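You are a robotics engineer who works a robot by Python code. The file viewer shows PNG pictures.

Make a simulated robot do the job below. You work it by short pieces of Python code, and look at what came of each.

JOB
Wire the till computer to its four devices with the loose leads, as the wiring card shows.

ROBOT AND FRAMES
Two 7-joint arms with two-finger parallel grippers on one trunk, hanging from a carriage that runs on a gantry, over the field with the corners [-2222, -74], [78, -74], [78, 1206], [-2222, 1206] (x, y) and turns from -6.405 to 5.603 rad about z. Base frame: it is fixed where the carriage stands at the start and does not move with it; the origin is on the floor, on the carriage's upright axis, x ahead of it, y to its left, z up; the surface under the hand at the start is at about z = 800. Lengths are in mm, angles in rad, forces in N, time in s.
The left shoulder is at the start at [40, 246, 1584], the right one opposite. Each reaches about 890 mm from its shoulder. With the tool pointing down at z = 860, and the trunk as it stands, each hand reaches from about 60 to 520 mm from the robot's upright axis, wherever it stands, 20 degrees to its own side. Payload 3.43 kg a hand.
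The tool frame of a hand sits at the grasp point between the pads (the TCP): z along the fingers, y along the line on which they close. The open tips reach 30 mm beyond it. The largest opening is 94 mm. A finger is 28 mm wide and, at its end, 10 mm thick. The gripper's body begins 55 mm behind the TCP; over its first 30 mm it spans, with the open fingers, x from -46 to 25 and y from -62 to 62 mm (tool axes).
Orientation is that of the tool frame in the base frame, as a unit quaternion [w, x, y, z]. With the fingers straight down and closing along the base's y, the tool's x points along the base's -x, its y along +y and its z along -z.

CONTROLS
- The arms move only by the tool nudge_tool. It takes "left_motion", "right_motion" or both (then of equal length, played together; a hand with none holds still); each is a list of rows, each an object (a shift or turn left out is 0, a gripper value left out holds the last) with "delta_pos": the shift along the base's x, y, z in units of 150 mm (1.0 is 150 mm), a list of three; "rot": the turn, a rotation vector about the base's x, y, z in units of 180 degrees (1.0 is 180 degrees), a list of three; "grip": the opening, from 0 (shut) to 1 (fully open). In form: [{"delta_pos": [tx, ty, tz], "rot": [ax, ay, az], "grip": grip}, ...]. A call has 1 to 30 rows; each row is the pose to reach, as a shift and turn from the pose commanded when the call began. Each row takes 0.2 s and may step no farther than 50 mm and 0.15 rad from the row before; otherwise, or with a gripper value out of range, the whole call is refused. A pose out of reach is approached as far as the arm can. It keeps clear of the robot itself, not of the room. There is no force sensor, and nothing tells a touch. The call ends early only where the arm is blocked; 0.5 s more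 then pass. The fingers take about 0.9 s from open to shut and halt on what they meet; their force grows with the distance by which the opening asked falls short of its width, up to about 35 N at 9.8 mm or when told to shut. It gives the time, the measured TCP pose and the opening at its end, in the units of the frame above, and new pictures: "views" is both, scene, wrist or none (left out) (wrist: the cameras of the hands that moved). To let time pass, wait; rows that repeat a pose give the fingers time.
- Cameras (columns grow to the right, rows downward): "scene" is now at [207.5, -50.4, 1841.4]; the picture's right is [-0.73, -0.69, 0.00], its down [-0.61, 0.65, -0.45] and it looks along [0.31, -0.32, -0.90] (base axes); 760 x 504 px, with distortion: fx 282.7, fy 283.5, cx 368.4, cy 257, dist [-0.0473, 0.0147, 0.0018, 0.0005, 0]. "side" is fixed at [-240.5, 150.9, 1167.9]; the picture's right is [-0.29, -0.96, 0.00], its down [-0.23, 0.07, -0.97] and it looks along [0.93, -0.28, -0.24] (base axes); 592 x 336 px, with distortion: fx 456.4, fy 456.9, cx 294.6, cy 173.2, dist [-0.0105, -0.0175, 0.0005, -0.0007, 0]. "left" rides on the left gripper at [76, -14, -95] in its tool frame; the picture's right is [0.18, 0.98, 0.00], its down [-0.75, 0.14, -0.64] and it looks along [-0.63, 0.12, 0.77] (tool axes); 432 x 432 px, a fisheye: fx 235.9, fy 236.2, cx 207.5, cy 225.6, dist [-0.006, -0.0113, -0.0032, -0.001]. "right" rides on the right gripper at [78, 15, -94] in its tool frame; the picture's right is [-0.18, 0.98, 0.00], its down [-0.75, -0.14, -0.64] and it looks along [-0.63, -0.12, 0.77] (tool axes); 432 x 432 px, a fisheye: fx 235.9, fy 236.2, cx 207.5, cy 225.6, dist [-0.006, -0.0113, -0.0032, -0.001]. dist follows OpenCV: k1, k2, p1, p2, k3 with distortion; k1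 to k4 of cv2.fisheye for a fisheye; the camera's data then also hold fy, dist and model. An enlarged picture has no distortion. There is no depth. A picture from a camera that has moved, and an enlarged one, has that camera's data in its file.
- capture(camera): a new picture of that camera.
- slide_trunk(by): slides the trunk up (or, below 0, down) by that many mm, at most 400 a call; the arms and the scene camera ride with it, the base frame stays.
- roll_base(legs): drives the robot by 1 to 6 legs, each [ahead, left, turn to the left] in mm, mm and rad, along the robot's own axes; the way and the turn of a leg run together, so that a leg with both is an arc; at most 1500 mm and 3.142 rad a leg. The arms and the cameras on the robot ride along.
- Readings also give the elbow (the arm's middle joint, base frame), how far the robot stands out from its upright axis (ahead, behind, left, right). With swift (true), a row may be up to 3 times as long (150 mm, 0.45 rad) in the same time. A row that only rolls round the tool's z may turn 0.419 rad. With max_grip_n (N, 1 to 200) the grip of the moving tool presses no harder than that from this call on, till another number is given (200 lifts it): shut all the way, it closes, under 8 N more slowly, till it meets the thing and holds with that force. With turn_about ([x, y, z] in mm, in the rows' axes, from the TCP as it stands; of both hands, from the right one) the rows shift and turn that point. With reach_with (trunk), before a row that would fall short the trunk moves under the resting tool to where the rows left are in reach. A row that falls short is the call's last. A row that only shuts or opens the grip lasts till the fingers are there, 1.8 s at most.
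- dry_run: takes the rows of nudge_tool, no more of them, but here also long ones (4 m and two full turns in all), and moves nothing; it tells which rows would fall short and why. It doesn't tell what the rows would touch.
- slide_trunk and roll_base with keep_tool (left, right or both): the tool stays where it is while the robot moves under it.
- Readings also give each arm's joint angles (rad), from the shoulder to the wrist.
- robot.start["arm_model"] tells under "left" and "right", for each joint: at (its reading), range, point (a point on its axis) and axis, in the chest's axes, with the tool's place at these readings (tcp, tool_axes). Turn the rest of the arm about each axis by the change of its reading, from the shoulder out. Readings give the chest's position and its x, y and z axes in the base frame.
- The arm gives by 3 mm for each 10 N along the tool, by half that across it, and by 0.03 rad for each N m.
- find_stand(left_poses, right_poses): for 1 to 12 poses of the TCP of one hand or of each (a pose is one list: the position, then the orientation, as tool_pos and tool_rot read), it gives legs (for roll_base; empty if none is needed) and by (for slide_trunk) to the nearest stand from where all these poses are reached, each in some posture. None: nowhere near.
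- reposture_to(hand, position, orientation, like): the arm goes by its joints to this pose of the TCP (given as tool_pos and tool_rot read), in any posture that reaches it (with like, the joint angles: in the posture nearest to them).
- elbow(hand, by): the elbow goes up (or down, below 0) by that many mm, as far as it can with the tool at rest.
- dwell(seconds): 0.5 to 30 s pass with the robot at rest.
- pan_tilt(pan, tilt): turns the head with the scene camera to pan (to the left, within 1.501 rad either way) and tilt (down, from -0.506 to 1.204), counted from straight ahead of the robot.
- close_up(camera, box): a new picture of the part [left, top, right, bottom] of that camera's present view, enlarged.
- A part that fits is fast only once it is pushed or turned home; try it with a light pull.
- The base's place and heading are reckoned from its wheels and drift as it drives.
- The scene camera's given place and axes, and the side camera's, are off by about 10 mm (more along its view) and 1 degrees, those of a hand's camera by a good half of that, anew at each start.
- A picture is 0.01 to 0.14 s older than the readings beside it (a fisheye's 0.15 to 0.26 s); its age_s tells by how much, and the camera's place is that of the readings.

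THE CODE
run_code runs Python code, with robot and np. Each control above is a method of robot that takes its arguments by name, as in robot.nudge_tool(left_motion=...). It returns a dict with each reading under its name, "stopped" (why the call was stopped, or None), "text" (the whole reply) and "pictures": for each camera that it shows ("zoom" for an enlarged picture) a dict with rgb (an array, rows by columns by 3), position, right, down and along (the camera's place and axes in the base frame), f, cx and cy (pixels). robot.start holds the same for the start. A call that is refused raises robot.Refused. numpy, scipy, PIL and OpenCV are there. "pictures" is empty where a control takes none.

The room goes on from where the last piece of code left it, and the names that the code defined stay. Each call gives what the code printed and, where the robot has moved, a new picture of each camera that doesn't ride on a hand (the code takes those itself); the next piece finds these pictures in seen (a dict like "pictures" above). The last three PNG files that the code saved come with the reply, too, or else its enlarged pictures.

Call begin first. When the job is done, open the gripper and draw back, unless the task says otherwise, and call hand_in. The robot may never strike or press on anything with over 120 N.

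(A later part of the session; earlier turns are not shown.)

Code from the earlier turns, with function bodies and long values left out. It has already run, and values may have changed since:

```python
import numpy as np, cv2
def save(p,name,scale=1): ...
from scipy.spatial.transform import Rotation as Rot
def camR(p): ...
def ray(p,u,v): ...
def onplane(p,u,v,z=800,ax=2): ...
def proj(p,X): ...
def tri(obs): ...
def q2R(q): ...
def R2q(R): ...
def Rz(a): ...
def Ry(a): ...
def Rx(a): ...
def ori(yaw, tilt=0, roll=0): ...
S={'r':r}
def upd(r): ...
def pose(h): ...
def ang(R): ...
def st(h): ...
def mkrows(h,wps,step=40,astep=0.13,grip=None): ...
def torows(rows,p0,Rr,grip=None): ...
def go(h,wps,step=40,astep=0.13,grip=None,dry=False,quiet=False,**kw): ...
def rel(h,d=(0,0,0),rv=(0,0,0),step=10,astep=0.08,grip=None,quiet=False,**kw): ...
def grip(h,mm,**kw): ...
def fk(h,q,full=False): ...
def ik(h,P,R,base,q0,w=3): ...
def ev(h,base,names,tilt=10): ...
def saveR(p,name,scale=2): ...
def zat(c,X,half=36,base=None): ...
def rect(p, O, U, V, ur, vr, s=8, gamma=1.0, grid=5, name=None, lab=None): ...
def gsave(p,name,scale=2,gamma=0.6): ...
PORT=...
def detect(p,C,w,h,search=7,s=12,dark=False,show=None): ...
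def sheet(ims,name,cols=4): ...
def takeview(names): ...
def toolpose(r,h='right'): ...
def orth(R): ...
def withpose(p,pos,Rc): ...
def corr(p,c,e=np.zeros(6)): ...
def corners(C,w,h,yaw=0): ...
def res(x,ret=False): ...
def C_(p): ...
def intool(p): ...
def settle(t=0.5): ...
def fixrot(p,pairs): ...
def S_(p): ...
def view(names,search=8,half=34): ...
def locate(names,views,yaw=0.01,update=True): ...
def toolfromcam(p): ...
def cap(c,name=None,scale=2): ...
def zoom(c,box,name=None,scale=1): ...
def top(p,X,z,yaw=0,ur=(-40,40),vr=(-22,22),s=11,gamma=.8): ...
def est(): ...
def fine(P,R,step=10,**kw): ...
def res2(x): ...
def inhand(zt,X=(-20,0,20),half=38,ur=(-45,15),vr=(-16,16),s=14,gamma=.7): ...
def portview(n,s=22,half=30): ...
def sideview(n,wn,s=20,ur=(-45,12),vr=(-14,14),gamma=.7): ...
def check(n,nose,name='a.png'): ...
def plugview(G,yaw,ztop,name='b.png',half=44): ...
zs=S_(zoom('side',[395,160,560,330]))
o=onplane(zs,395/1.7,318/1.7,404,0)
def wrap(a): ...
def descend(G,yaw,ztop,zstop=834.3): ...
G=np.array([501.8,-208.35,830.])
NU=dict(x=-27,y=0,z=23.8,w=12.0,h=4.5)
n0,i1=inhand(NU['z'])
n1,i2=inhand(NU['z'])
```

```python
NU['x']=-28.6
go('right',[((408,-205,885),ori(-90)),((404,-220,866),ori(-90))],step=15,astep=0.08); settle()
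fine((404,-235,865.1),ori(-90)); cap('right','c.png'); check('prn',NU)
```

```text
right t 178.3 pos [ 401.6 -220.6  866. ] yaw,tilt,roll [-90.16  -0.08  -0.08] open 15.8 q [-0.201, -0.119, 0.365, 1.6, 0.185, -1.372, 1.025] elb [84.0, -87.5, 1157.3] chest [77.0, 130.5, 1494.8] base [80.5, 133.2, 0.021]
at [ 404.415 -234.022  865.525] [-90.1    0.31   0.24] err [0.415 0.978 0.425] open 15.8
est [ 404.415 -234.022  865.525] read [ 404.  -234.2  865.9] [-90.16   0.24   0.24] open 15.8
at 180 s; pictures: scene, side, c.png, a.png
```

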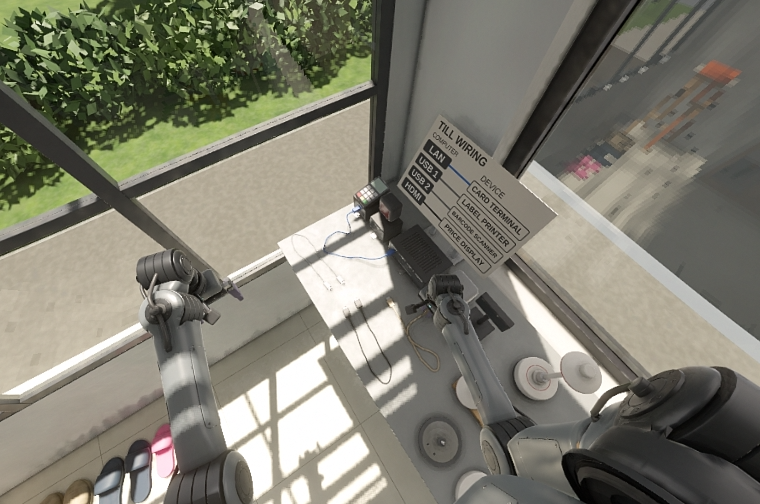

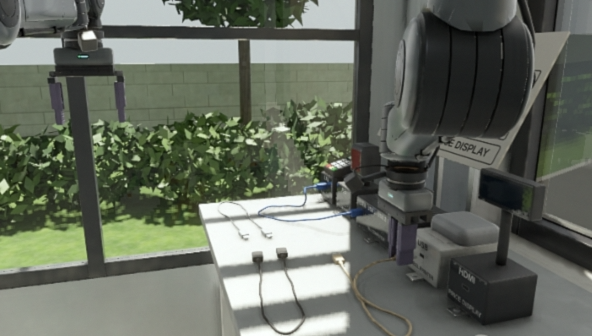

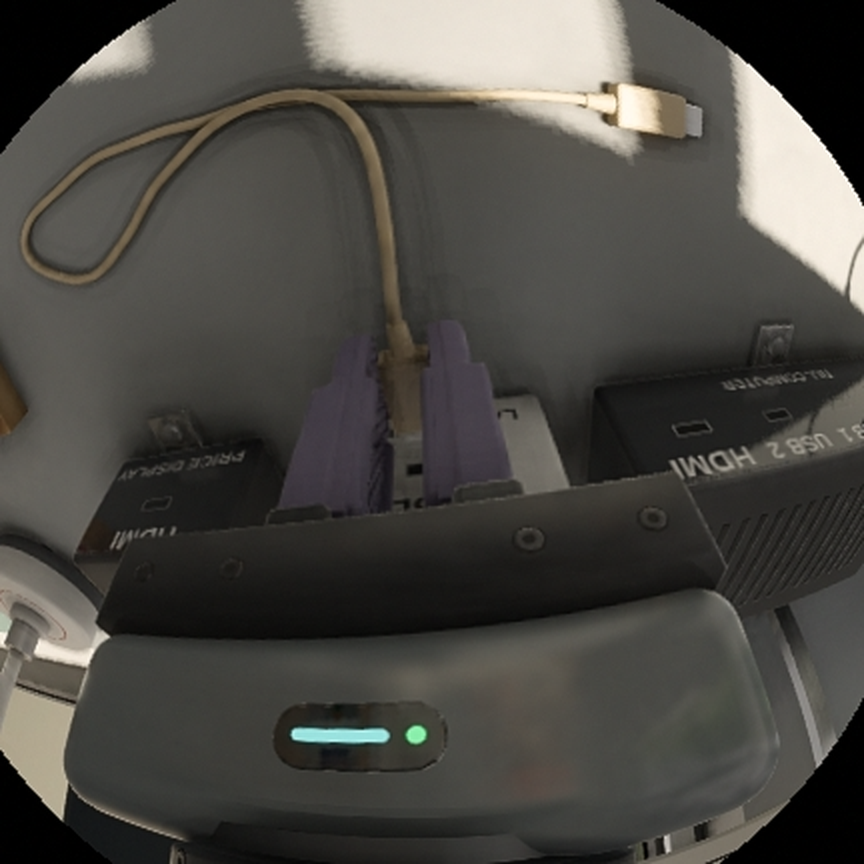

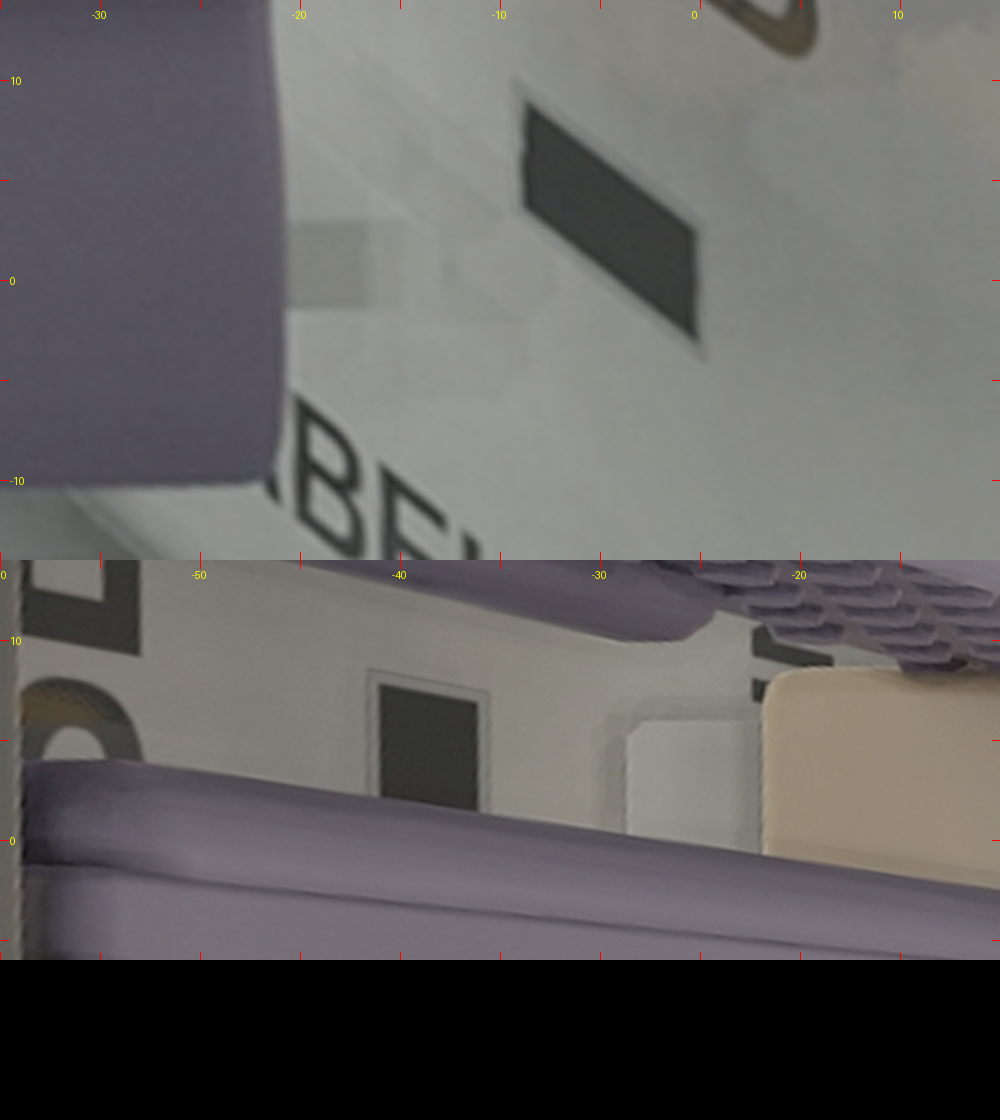

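```python
rel('right',(-1.05,-10.2,-0.3),step=3); settle(); check('prn',NU)
```

```text
right t 181.1 pos [ 404.1 -244.2  863.5] yaw,tilt,roll [-90.16   0.24   0.24] open 15.8 q [-0.171, -0.115, 0.44, 1.573, 0.15, -1.361, 0.99] elb [93.9, -91.5, 1159.1] chest [77.1, 130.4, 1494.8] base [80.5, 133.2, 0.021]
est [ 403.665 -244.608  864.272] read [ 403.8 -244.3  863.5] [-90.16   0.24   0.24] open 15.8
at 182 s; pictures: scene, side, a.png
```

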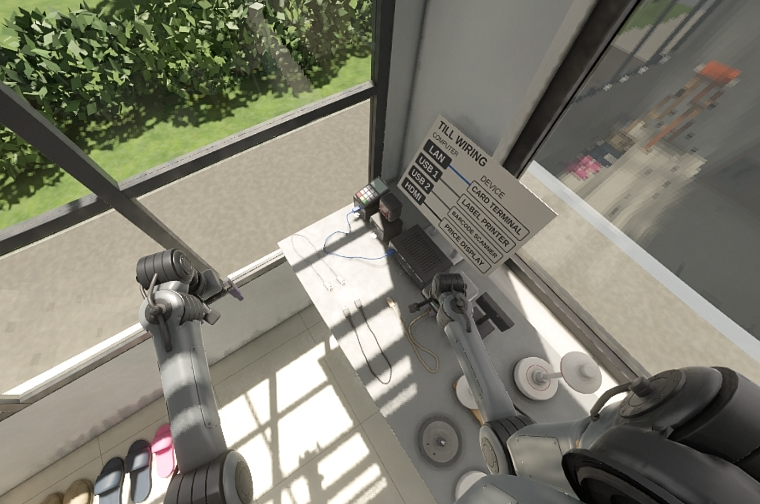

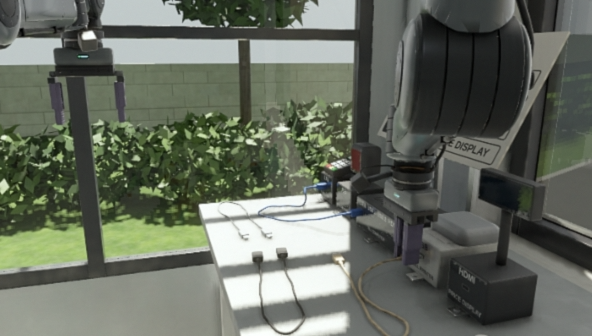

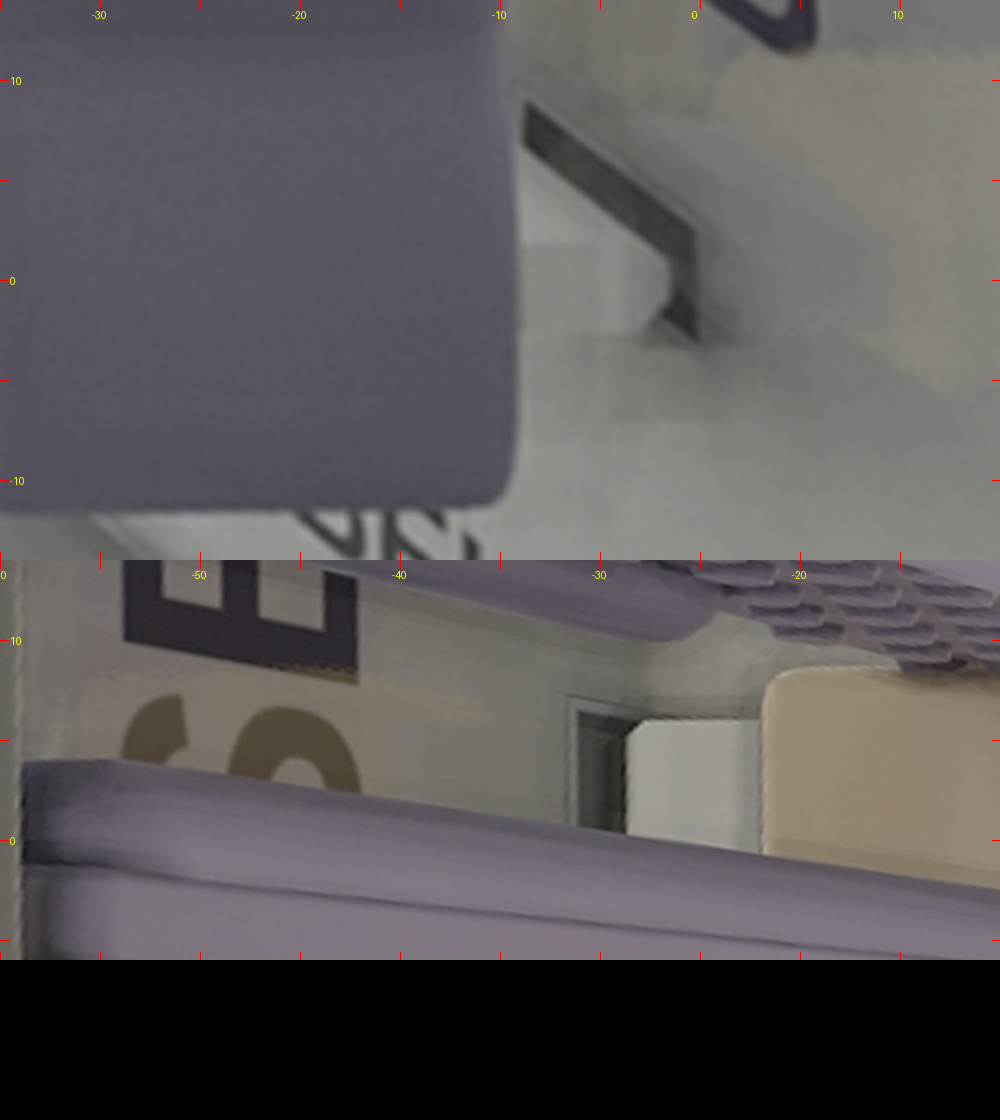

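```python
rel('right',(0.1,0,0.25),quiet=True); rel('right',(0,-13,0),step=1.2); settle(); check('prn',NU)
```

```text
right t 184.4 pos [ 403.5 -251.1  864.8] yaw,tilt,roll [-90.    -0.41   0.24] open 15.8 q [-0.154, -0.117, 0.476, 1.566, 0.131, -1.372, 0.97] elb [96.9, -85.3, 1156.4] chest [77.3, 131.7, 1495.1] base [80.5, 133.2, 0.021]
est [ 403.79  -251.419  864.703] read [ 403.5 -251.2  864.8] [-90.    -0.41   0.24] open 15.8
at 185 s; pictures: scene, side, a.png
```

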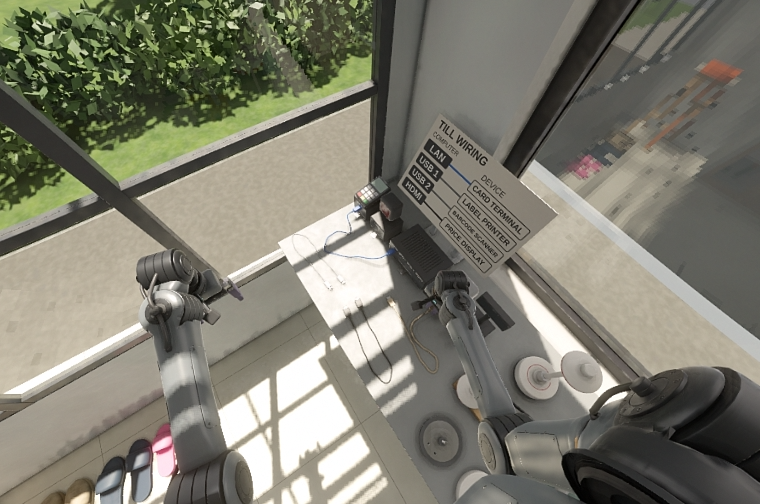

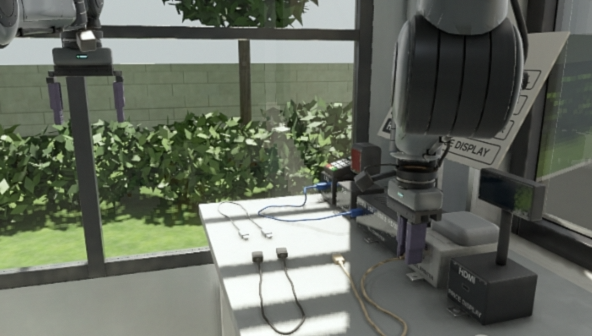

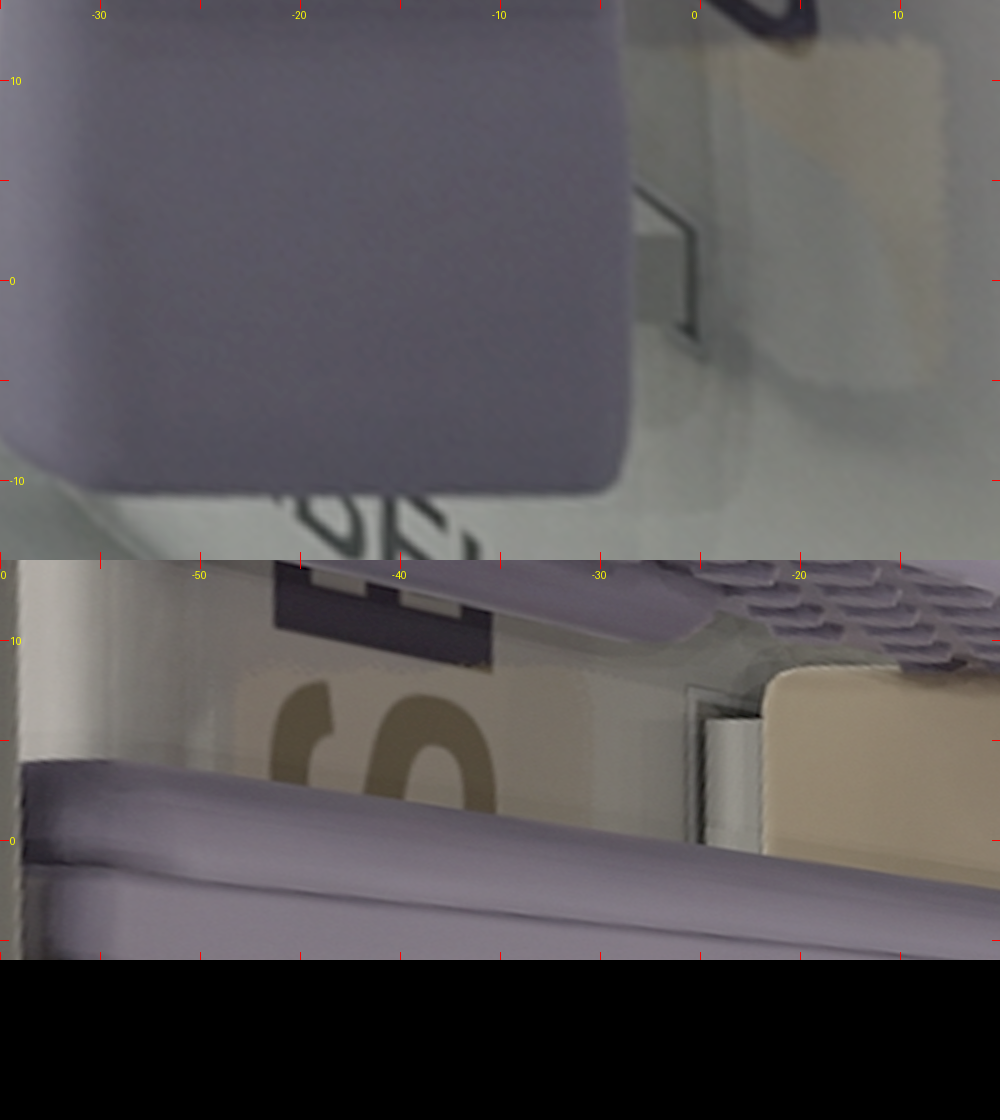

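```python
rel('right',(0,-3,0),step=1); settle(); check('prn',NU)
```

```text
right t 185.7 pos [ 403.4 -255.9  865.3] yaw,tilt,roll [-90.    -0.41   0.24] open 15.8 q [-0.15, -0.117, 0.487, 1.562, 0.126, -1.372, 0.963] elb [97.3, -92.4, 1156.0] chest [77.4, 131.4, 1495.0] base [80.5, 133.1, 0.021]
est [ 403.665 -255.275  864.819] read [ 403.4 -255.9  865.2] [-90.    -0.41   0.24] open 15.8
at 186 s; pictures: scene, side, a.png
```

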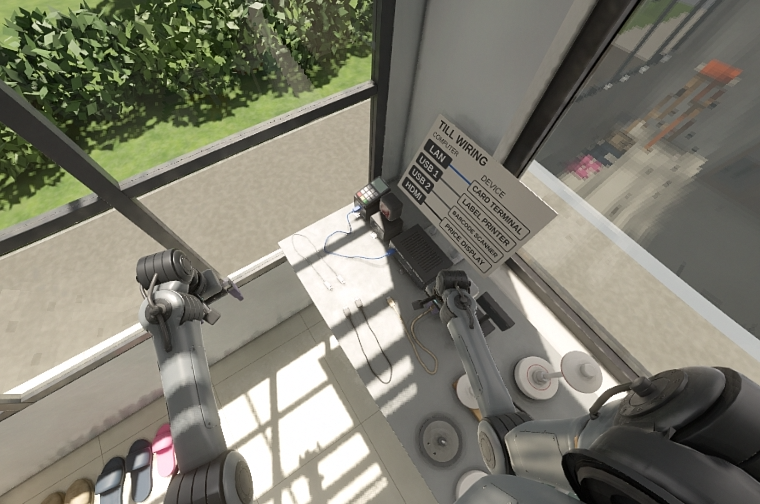

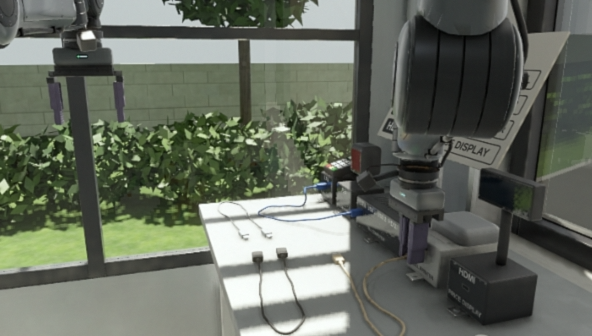

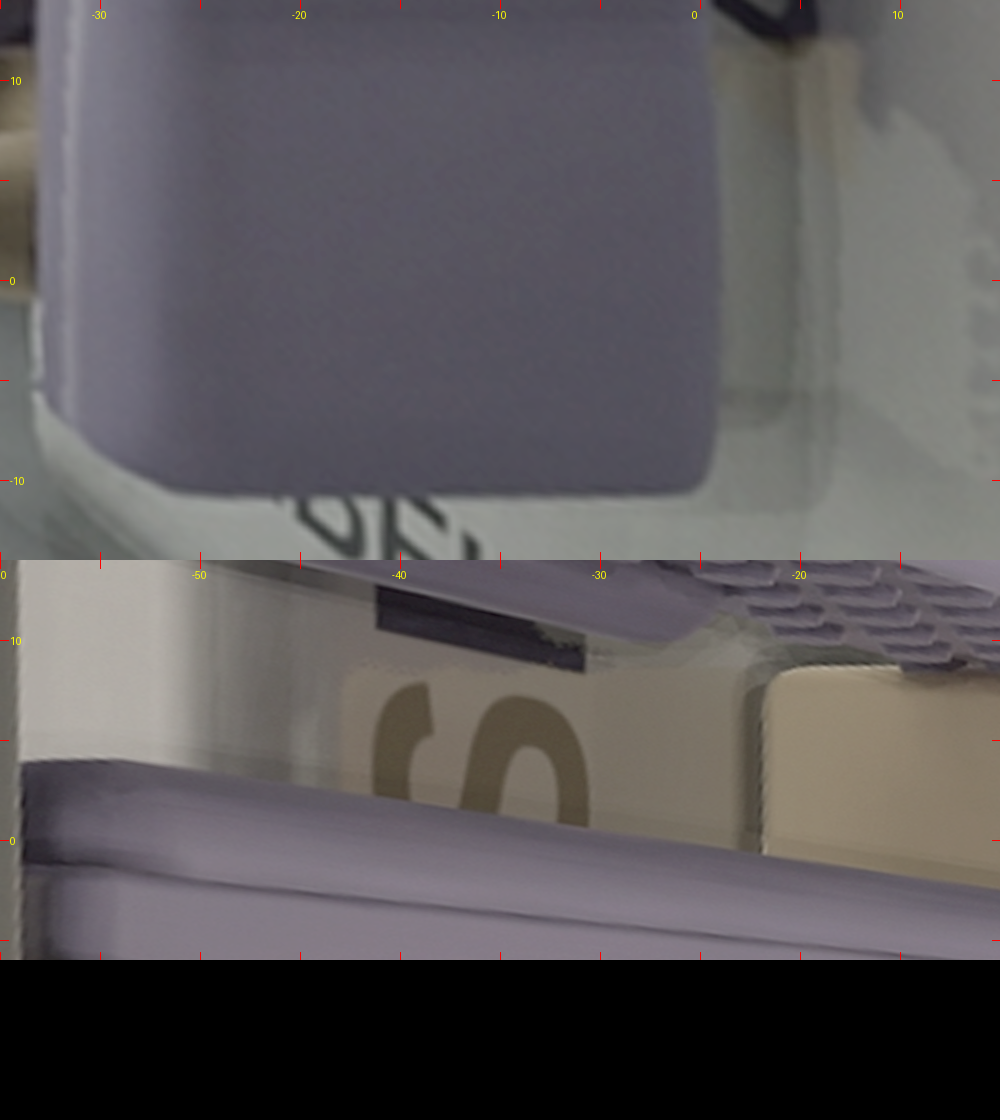

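```python
def release(n,nose,lag,pull=1.8):
    rel('right',(0,lag+pull,0),step=1.5,quiet=True); settle()
    n2,I2=inhand(nose['z'],X=(nose['x']-2,0,nose['z']),half=30,ur=(-60,-10),vr=(-6,14),s=20); print('under pull',est()[0])
    rel('right',(0,-pull-.3,0),step=1.5,quiet=True)
    grip('right',S['r']['right_opening']+17); settle(0.5)
    rel('right',(0,4,25),step=6,quiet=True)
    rel('right',(0,55,25),step=15); settle()
    zs,I=sideview(n,nose['w'],ur=(-40,10),s=20); sheet([I2,I],'c.png',1)
release('prn',NU,5.7)
grip('right',34)
go('right',[((460,-175,900),ori(-40,0)),((497,-160,872),ori(-3,0))],step=30); settle()
G=np.array([497,-160,830.]); plugview(G,-3,808.6); cap('right','a.png');
```

```text
under pull [ 403.501 -255.505  864.847]
right t 189.2 pos [ 403.4 -255.7  865. ] yaw,tilt,roll [-90.16   0.4    0.24] open 32.3 q [-0.159, -0.112, 0.468, 1.564, 0.14, -1.363, 0.972] elb [95.0, -92.9, 1154.8] chest [77.2, 130.3, 1496.0] base [80.5, 133.2, 0.021]
right t 192.6 pos [ 402.8 -196.8  914.9] yaw,tilt,roll [-90.16   0.32   0.16] open 32.3 q [-0.271, -0.084, 0.234, 1.784, 0.255, -1.492, 1.087] elb [60.2, -96.2, 1163.4] chest [77.3, 130.2, 1496.0] base [80.5, 133.2, 0.021]
right t 193.9 pos [ 401.8 -196.1  914.6] yaw,tilt,roll [-90.16   0.24   0.24] open 37.0 q [-0.272, -0.086, 0.236, 1.785, 0.255, -1.492, 1.086] elb [60.2, -96.2, 1163.4] chest [77.2, 130.3, 1496.0] base [80.5, 133.2, 0.021]
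right t 196.8 pos [ 499.5 -159.7  873.9] yaw,tilt,roll [-3.09 -0.23 -0.12] open 34.1 q [0.009, 0.087, 0.126, 1.374, -0.443, -1.377, 0.379] elb [155.7, -146.8, 1160.5] chest [77.3, 130.3, 1496.3] base [80.5, 133.2, 0.021]
est [ 499.287 -160.169  873.687]
at 197 s; pictures: scene, side, c.png, b.png, a.png
```

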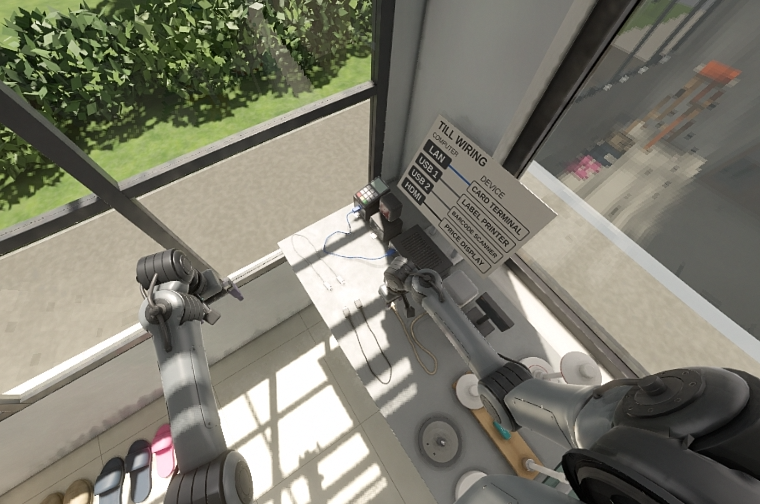

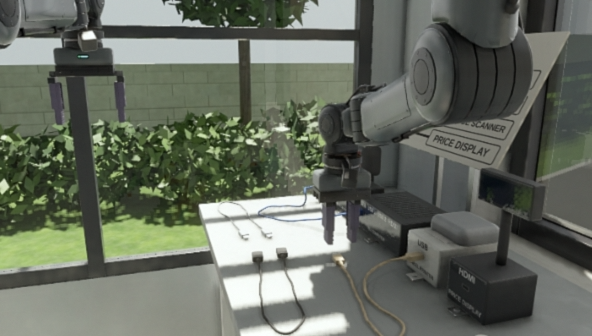

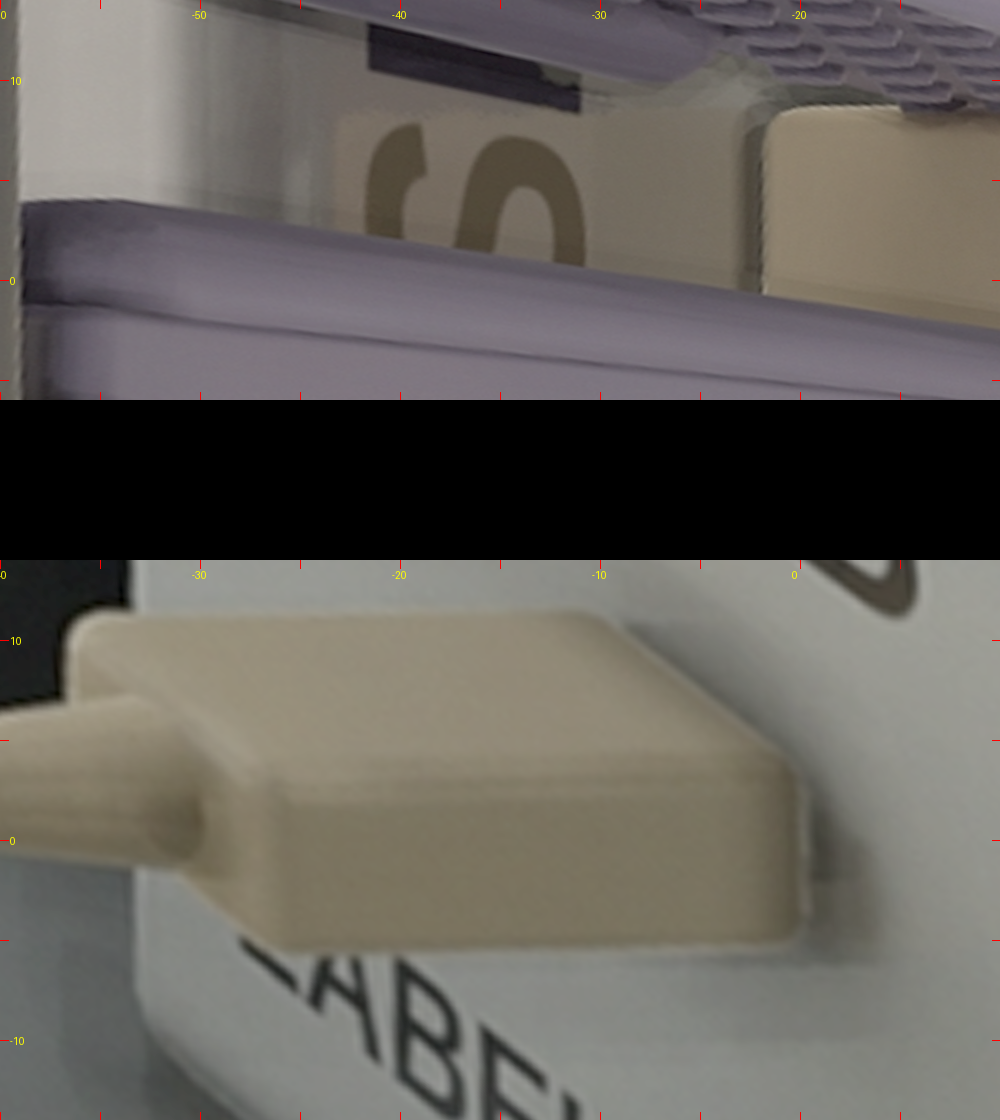

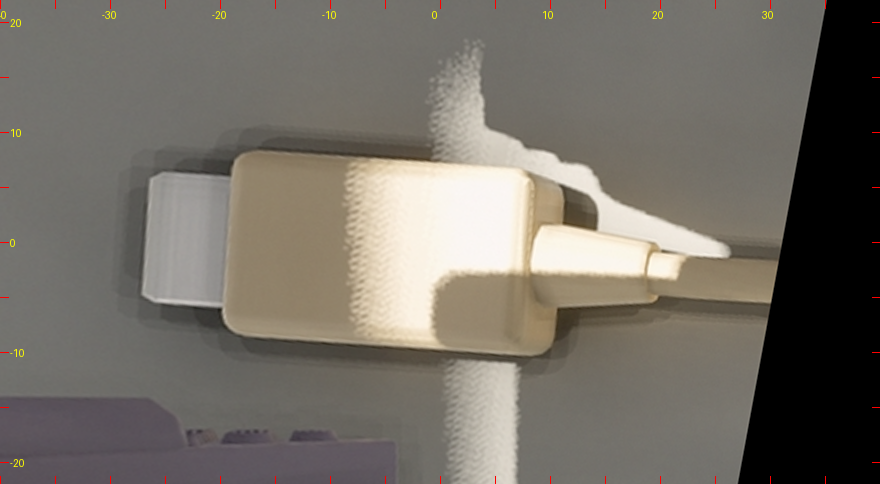

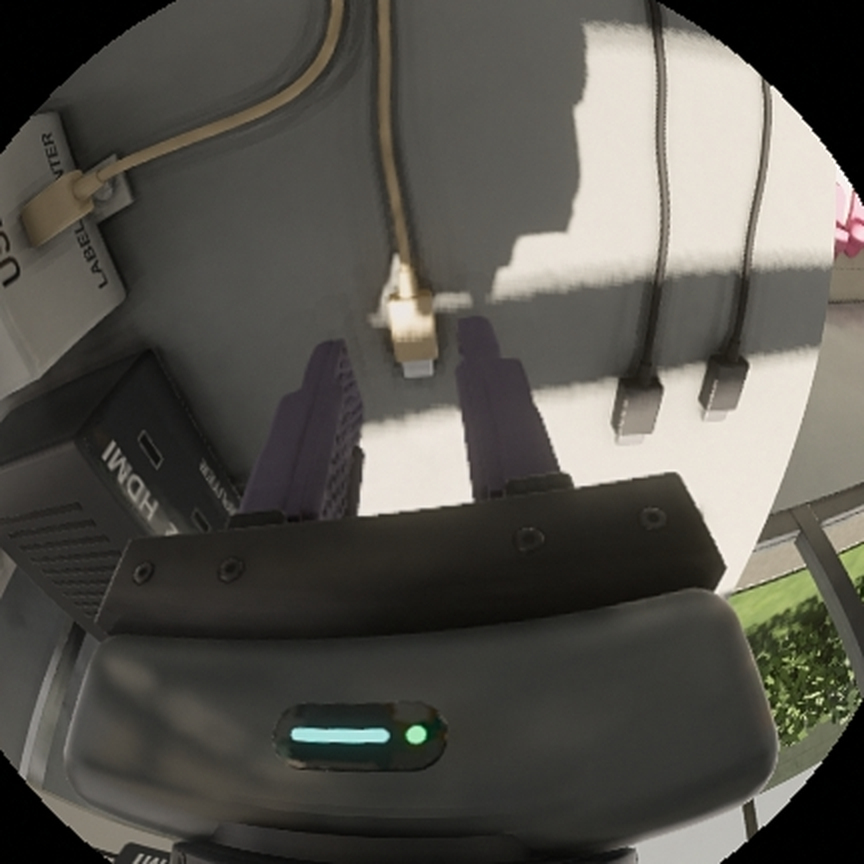

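```python
def newG(G,yaw,u,v,slope,back=19.5):
    U=np.array([np.cos(np.radians(yaw-180)),np.sin(np.radians(yaw-180)),0]); V=np.array([-U[1],U[0],0])
    F=G+u*U+v*V; y2=yaw+slope; G2=F-back*np.array([np.cos(np.radians(y2)),np.sin(np.radians(y2)),0]); print('G',G2,y2); return G2,y2
G,gy=newG(G,-3,-19.4,0,-3.5); descend(G,gy,808.6);
```

```text
G [ 496.999 -158.808  830.   ] -6.5
right t 199.3 pos [ 497.1 -159.6  834.4] yaw,tilt,roll [-6.31  0.34  0.13] open 34.1 q [0.033, 0.113, 0.065, 1.232, -0.361, -1.248, 0.403] elb [163.4, -154.0, 1160.0] chest [77.3, 130.2, 1496.2] base [80.5, 133.2, 0.021]
z mid 854.0159068567505
est [ 496.992 -159.552  834.083]
at 200 s; pictures: scene, side, b.png
```

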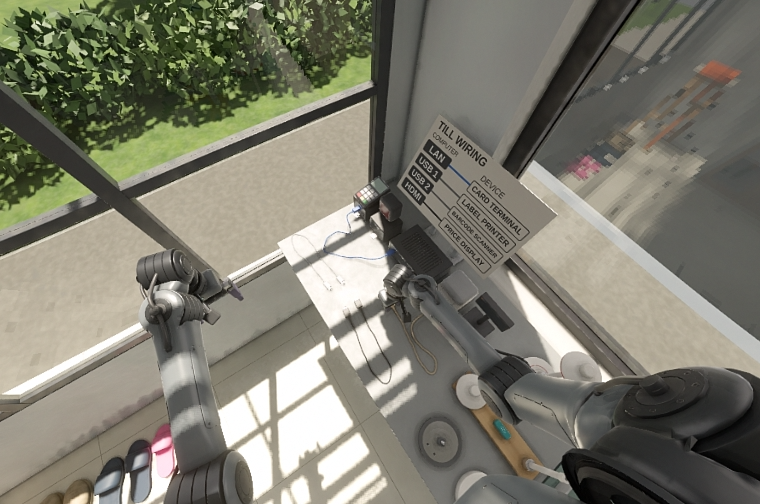

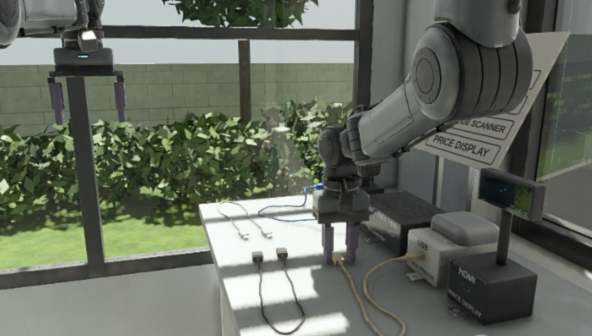

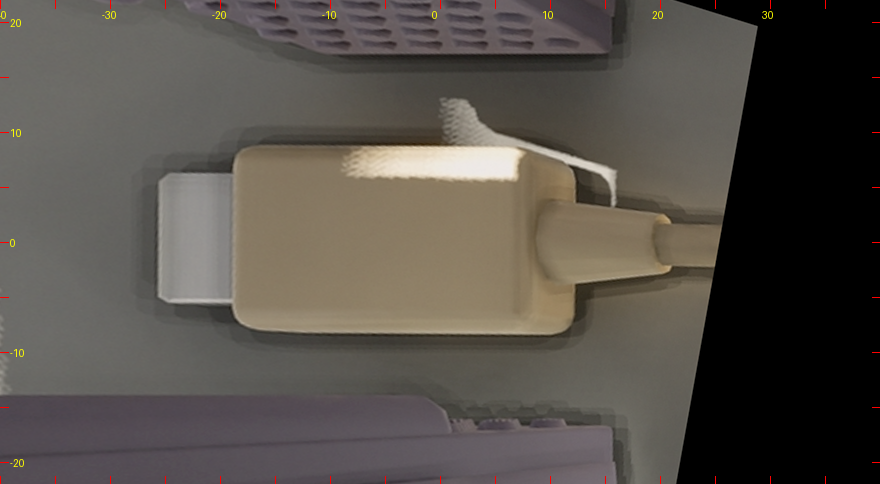

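```python
rel('right',(-1,0.1,-4.2),step=2.5,quiet=True); grip('right',0); settle(); print(est()[0])
n0,i1=inhand(NU['z'])
rel('right',(0,0,45),step=9,quiet=True)
go('right',[((550,-165,885),ori(-45)),((595,-185,880),ori(-90)),((601.7,-220,866),ori(-90))],step=15,astep=0.08); settle()
n1,i2=inhand(NU['z']); sheet([i1,i2],'b.png',1)
fine((601.7,-235,865.0),ori(-90)); cap('right','c.png'); check('pc_usb1',NU)
```

```text
right t 201.4 pos [ 496.7 -159.3  830.3] yaw,tilt,roll [-6.31  0.34  0.13] open 15.8 q [0.033, 0.115, 0.058, 1.222, -0.356, -1.237, 0.403] elb [165.8, -152.1, 1161.0] chest [77.2, 130.2, 1496.2] base [80.5, 133.2, 0.021]
[ 496.615 -159.579  830.43 ]
right t 208.3 pos [ 603.2 -218.3  864.3] yaw,tilt,roll [-90.     0.08  -0.24] open 15.8 q [0.405, 0.031, 0.264, 0.857, 0.25, -1.251, 1.096] elb [282.8, -131.0, 1195.3] chest [77.1, 130.4, 1496.2] base [80.5, 133.2, 0.021]
at [ 601.158 -235.005  865.369] [-89.96  -0.38   0.03] err [-0.542 -0.005  0.369] open 15.8
est [ 601.158 -235.005  865.369] read [ 601.3 -235.3  865.7] [-90.    -0.41   0.08] open 15.8
at 210 s; pictures: scene, side, b.png, c.png, a.png
```

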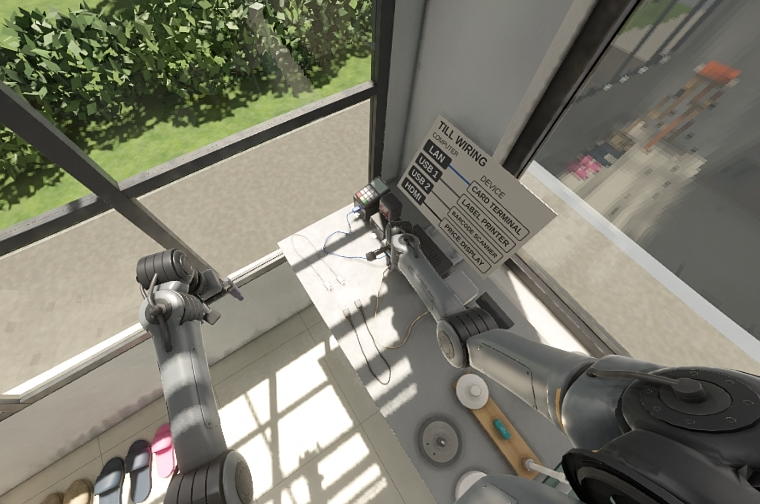

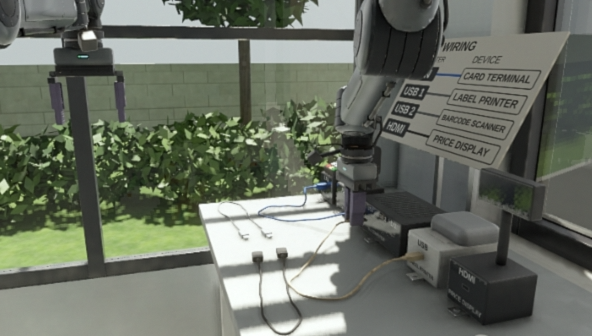

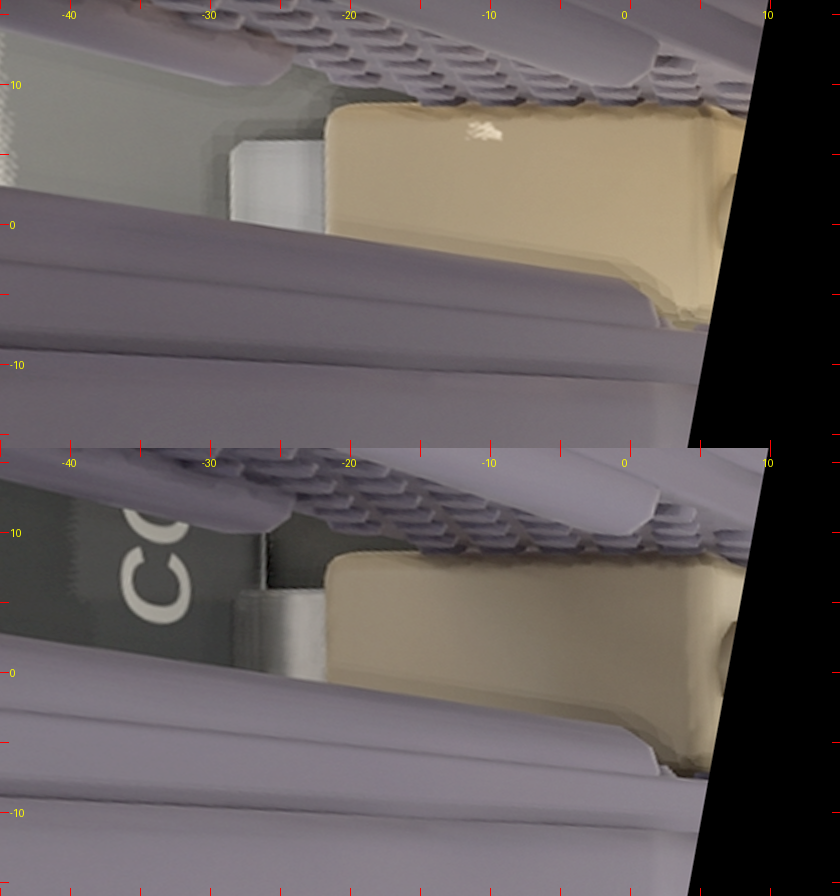

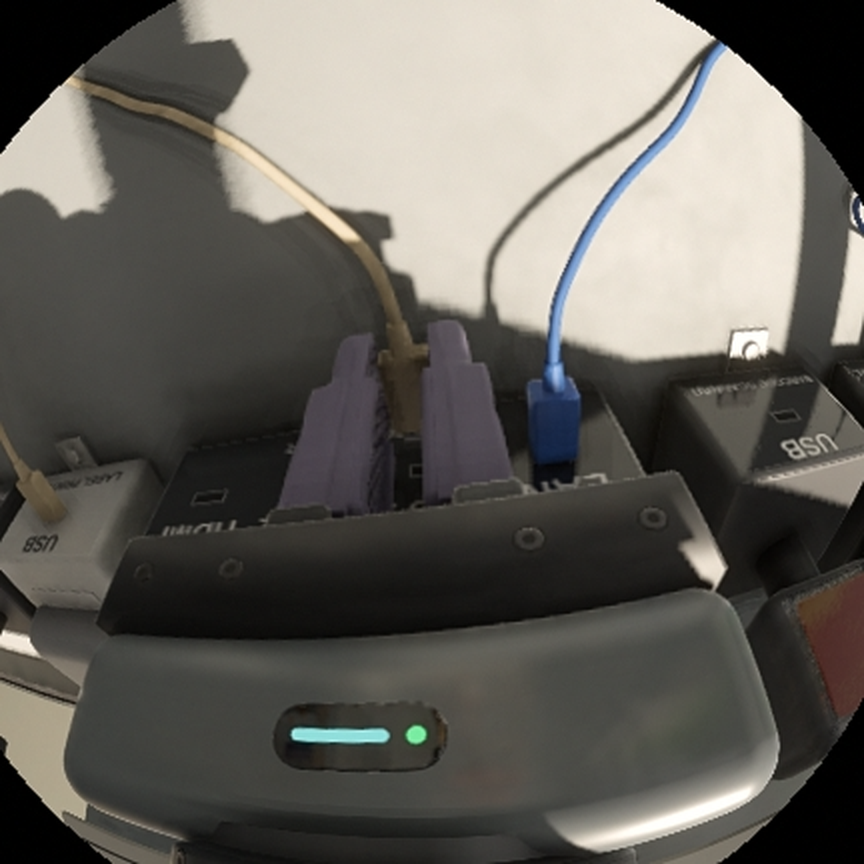

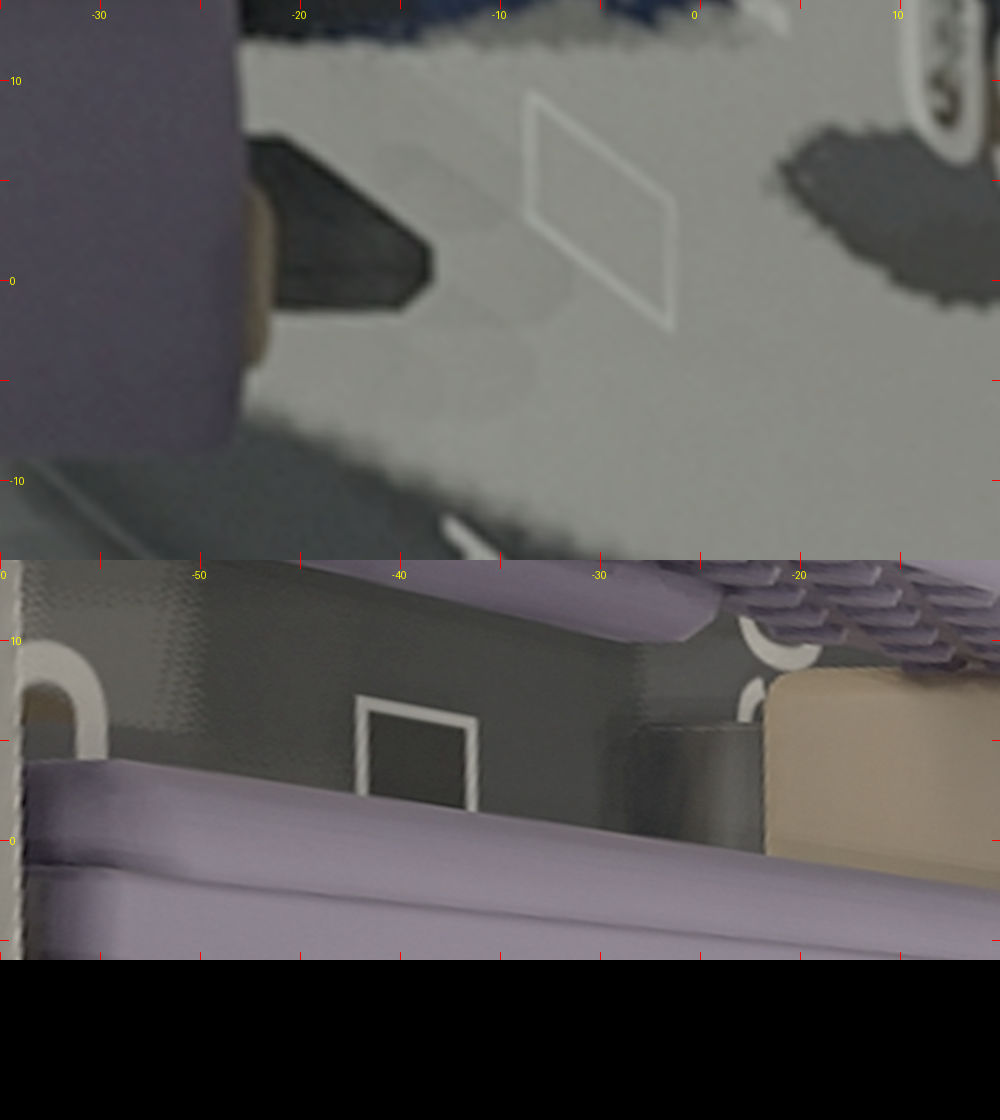

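```python
rel('right',(0.2,-9.8,0.3),step=3); settle(); check('pc_usb1',NU)
```

```text
right t 211.5 pos [ 601.8 -244.8  865.1] yaw,tilt,roll [-90.    -0.41   0.08] open 15.8 q [0.422, 0.063, 0.318, 0.827, 0.213, -1.243, 1.07] elb [288.5, -142.3, 1200.1] chest [77.2, 130.3, 1496.2] base [80.5, 133.2, 0.021]
est [ 601.987 -245.218  865.282] read [ 601.7 -245.   865. ] [-90.    -0.41   0.08] open 15.8
at 212 s; pictures: scene, side, a.png
```

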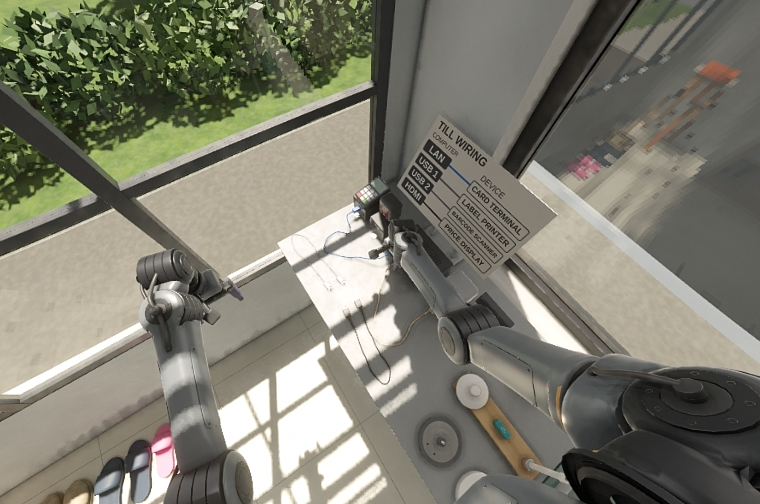

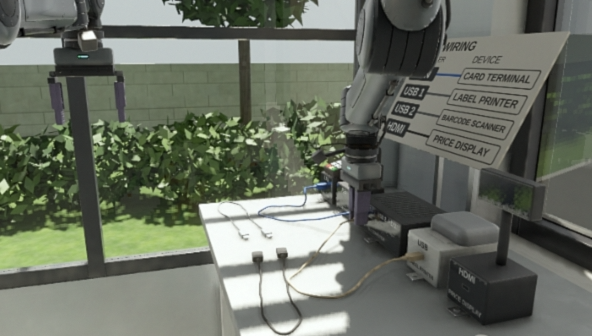

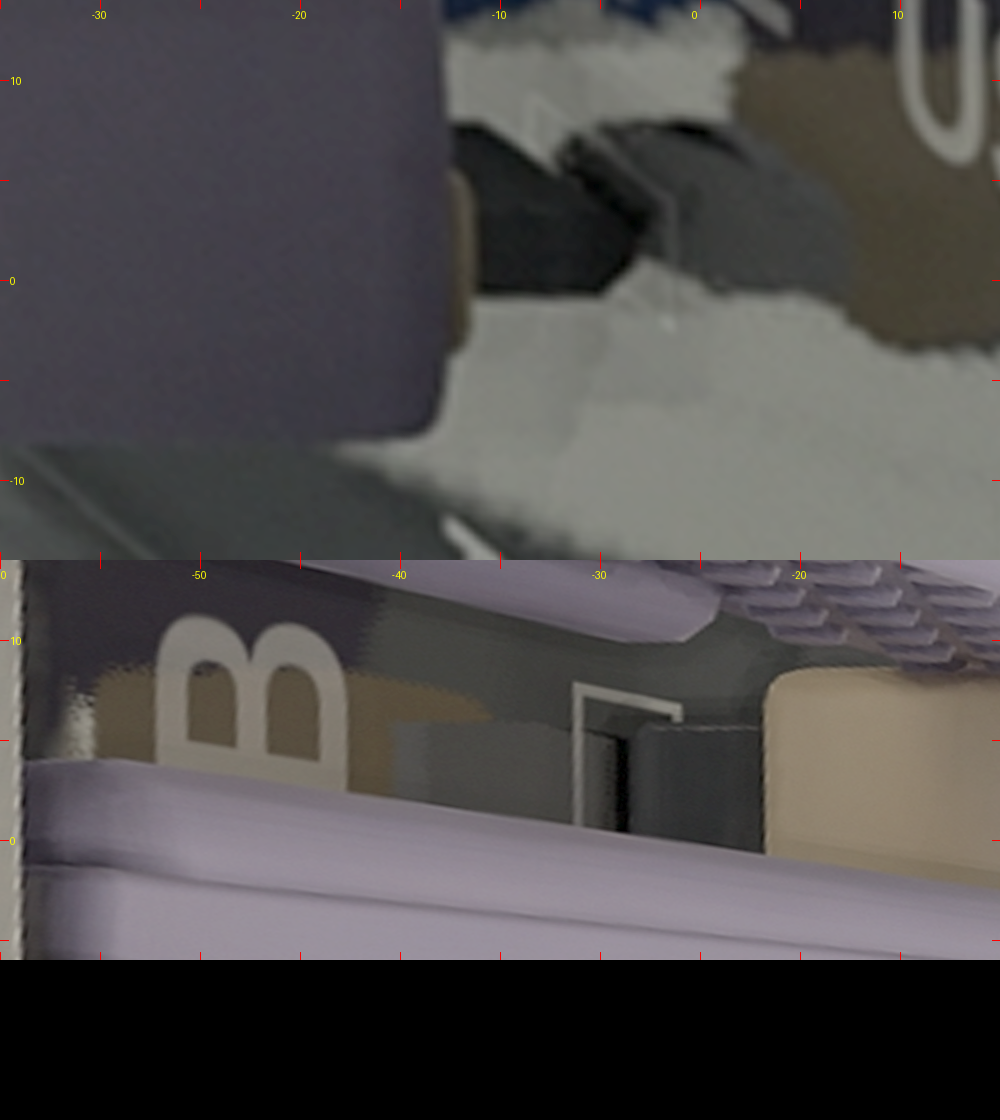

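```python
rel('right',(-0.5,0,-0.15),quiet=True); rel('right',(0,-10,0),step=1.2); settle(0.5); check('pc_usb1',NU,'b.png'); rel('right',(0,-6.5,0),step=1.0); settle(); check('pc_usb1',NU)
```

```text
right t 214.6 pos [ 600.3 -249.9  865.5] yaw,tilt,roll [-90.    -0.81   0.  ] open 15.8 q [0.426, 0.07, 0.335, 0.82, 0.202, -1.244, 1.059] elb [288.3, -147.1, 1200.5] chest [77.6, 131.6, 1495.8] base [80.5, 133.2, 0.021]
est [ 600.567 -250.411  865.513] read [ 600.3 -249.9  865.5] [-90.    -0.81   0.  ] open 15.8
right t 216.6 pos [ 600.2 -255.8  865.5] yaw,tilt,roll [-89.84  -0.97   0.  ] open 15.8 q [0.431, 0.077, 0.346, 0.812, 0.194, -1.243, 1.054] elb [291.6, -148.0, 1202.9] chest [77.7, 131.6, 1495.7] base [80.5, 133.1, 0.021]
est [ 600.996 -256.142  865.569] read [ 600.2 -255.9  865.5] [-89.84  -0.97   0.  ] open 15.8
at 217 s; pictures: scene, side, b.png, a.png
```

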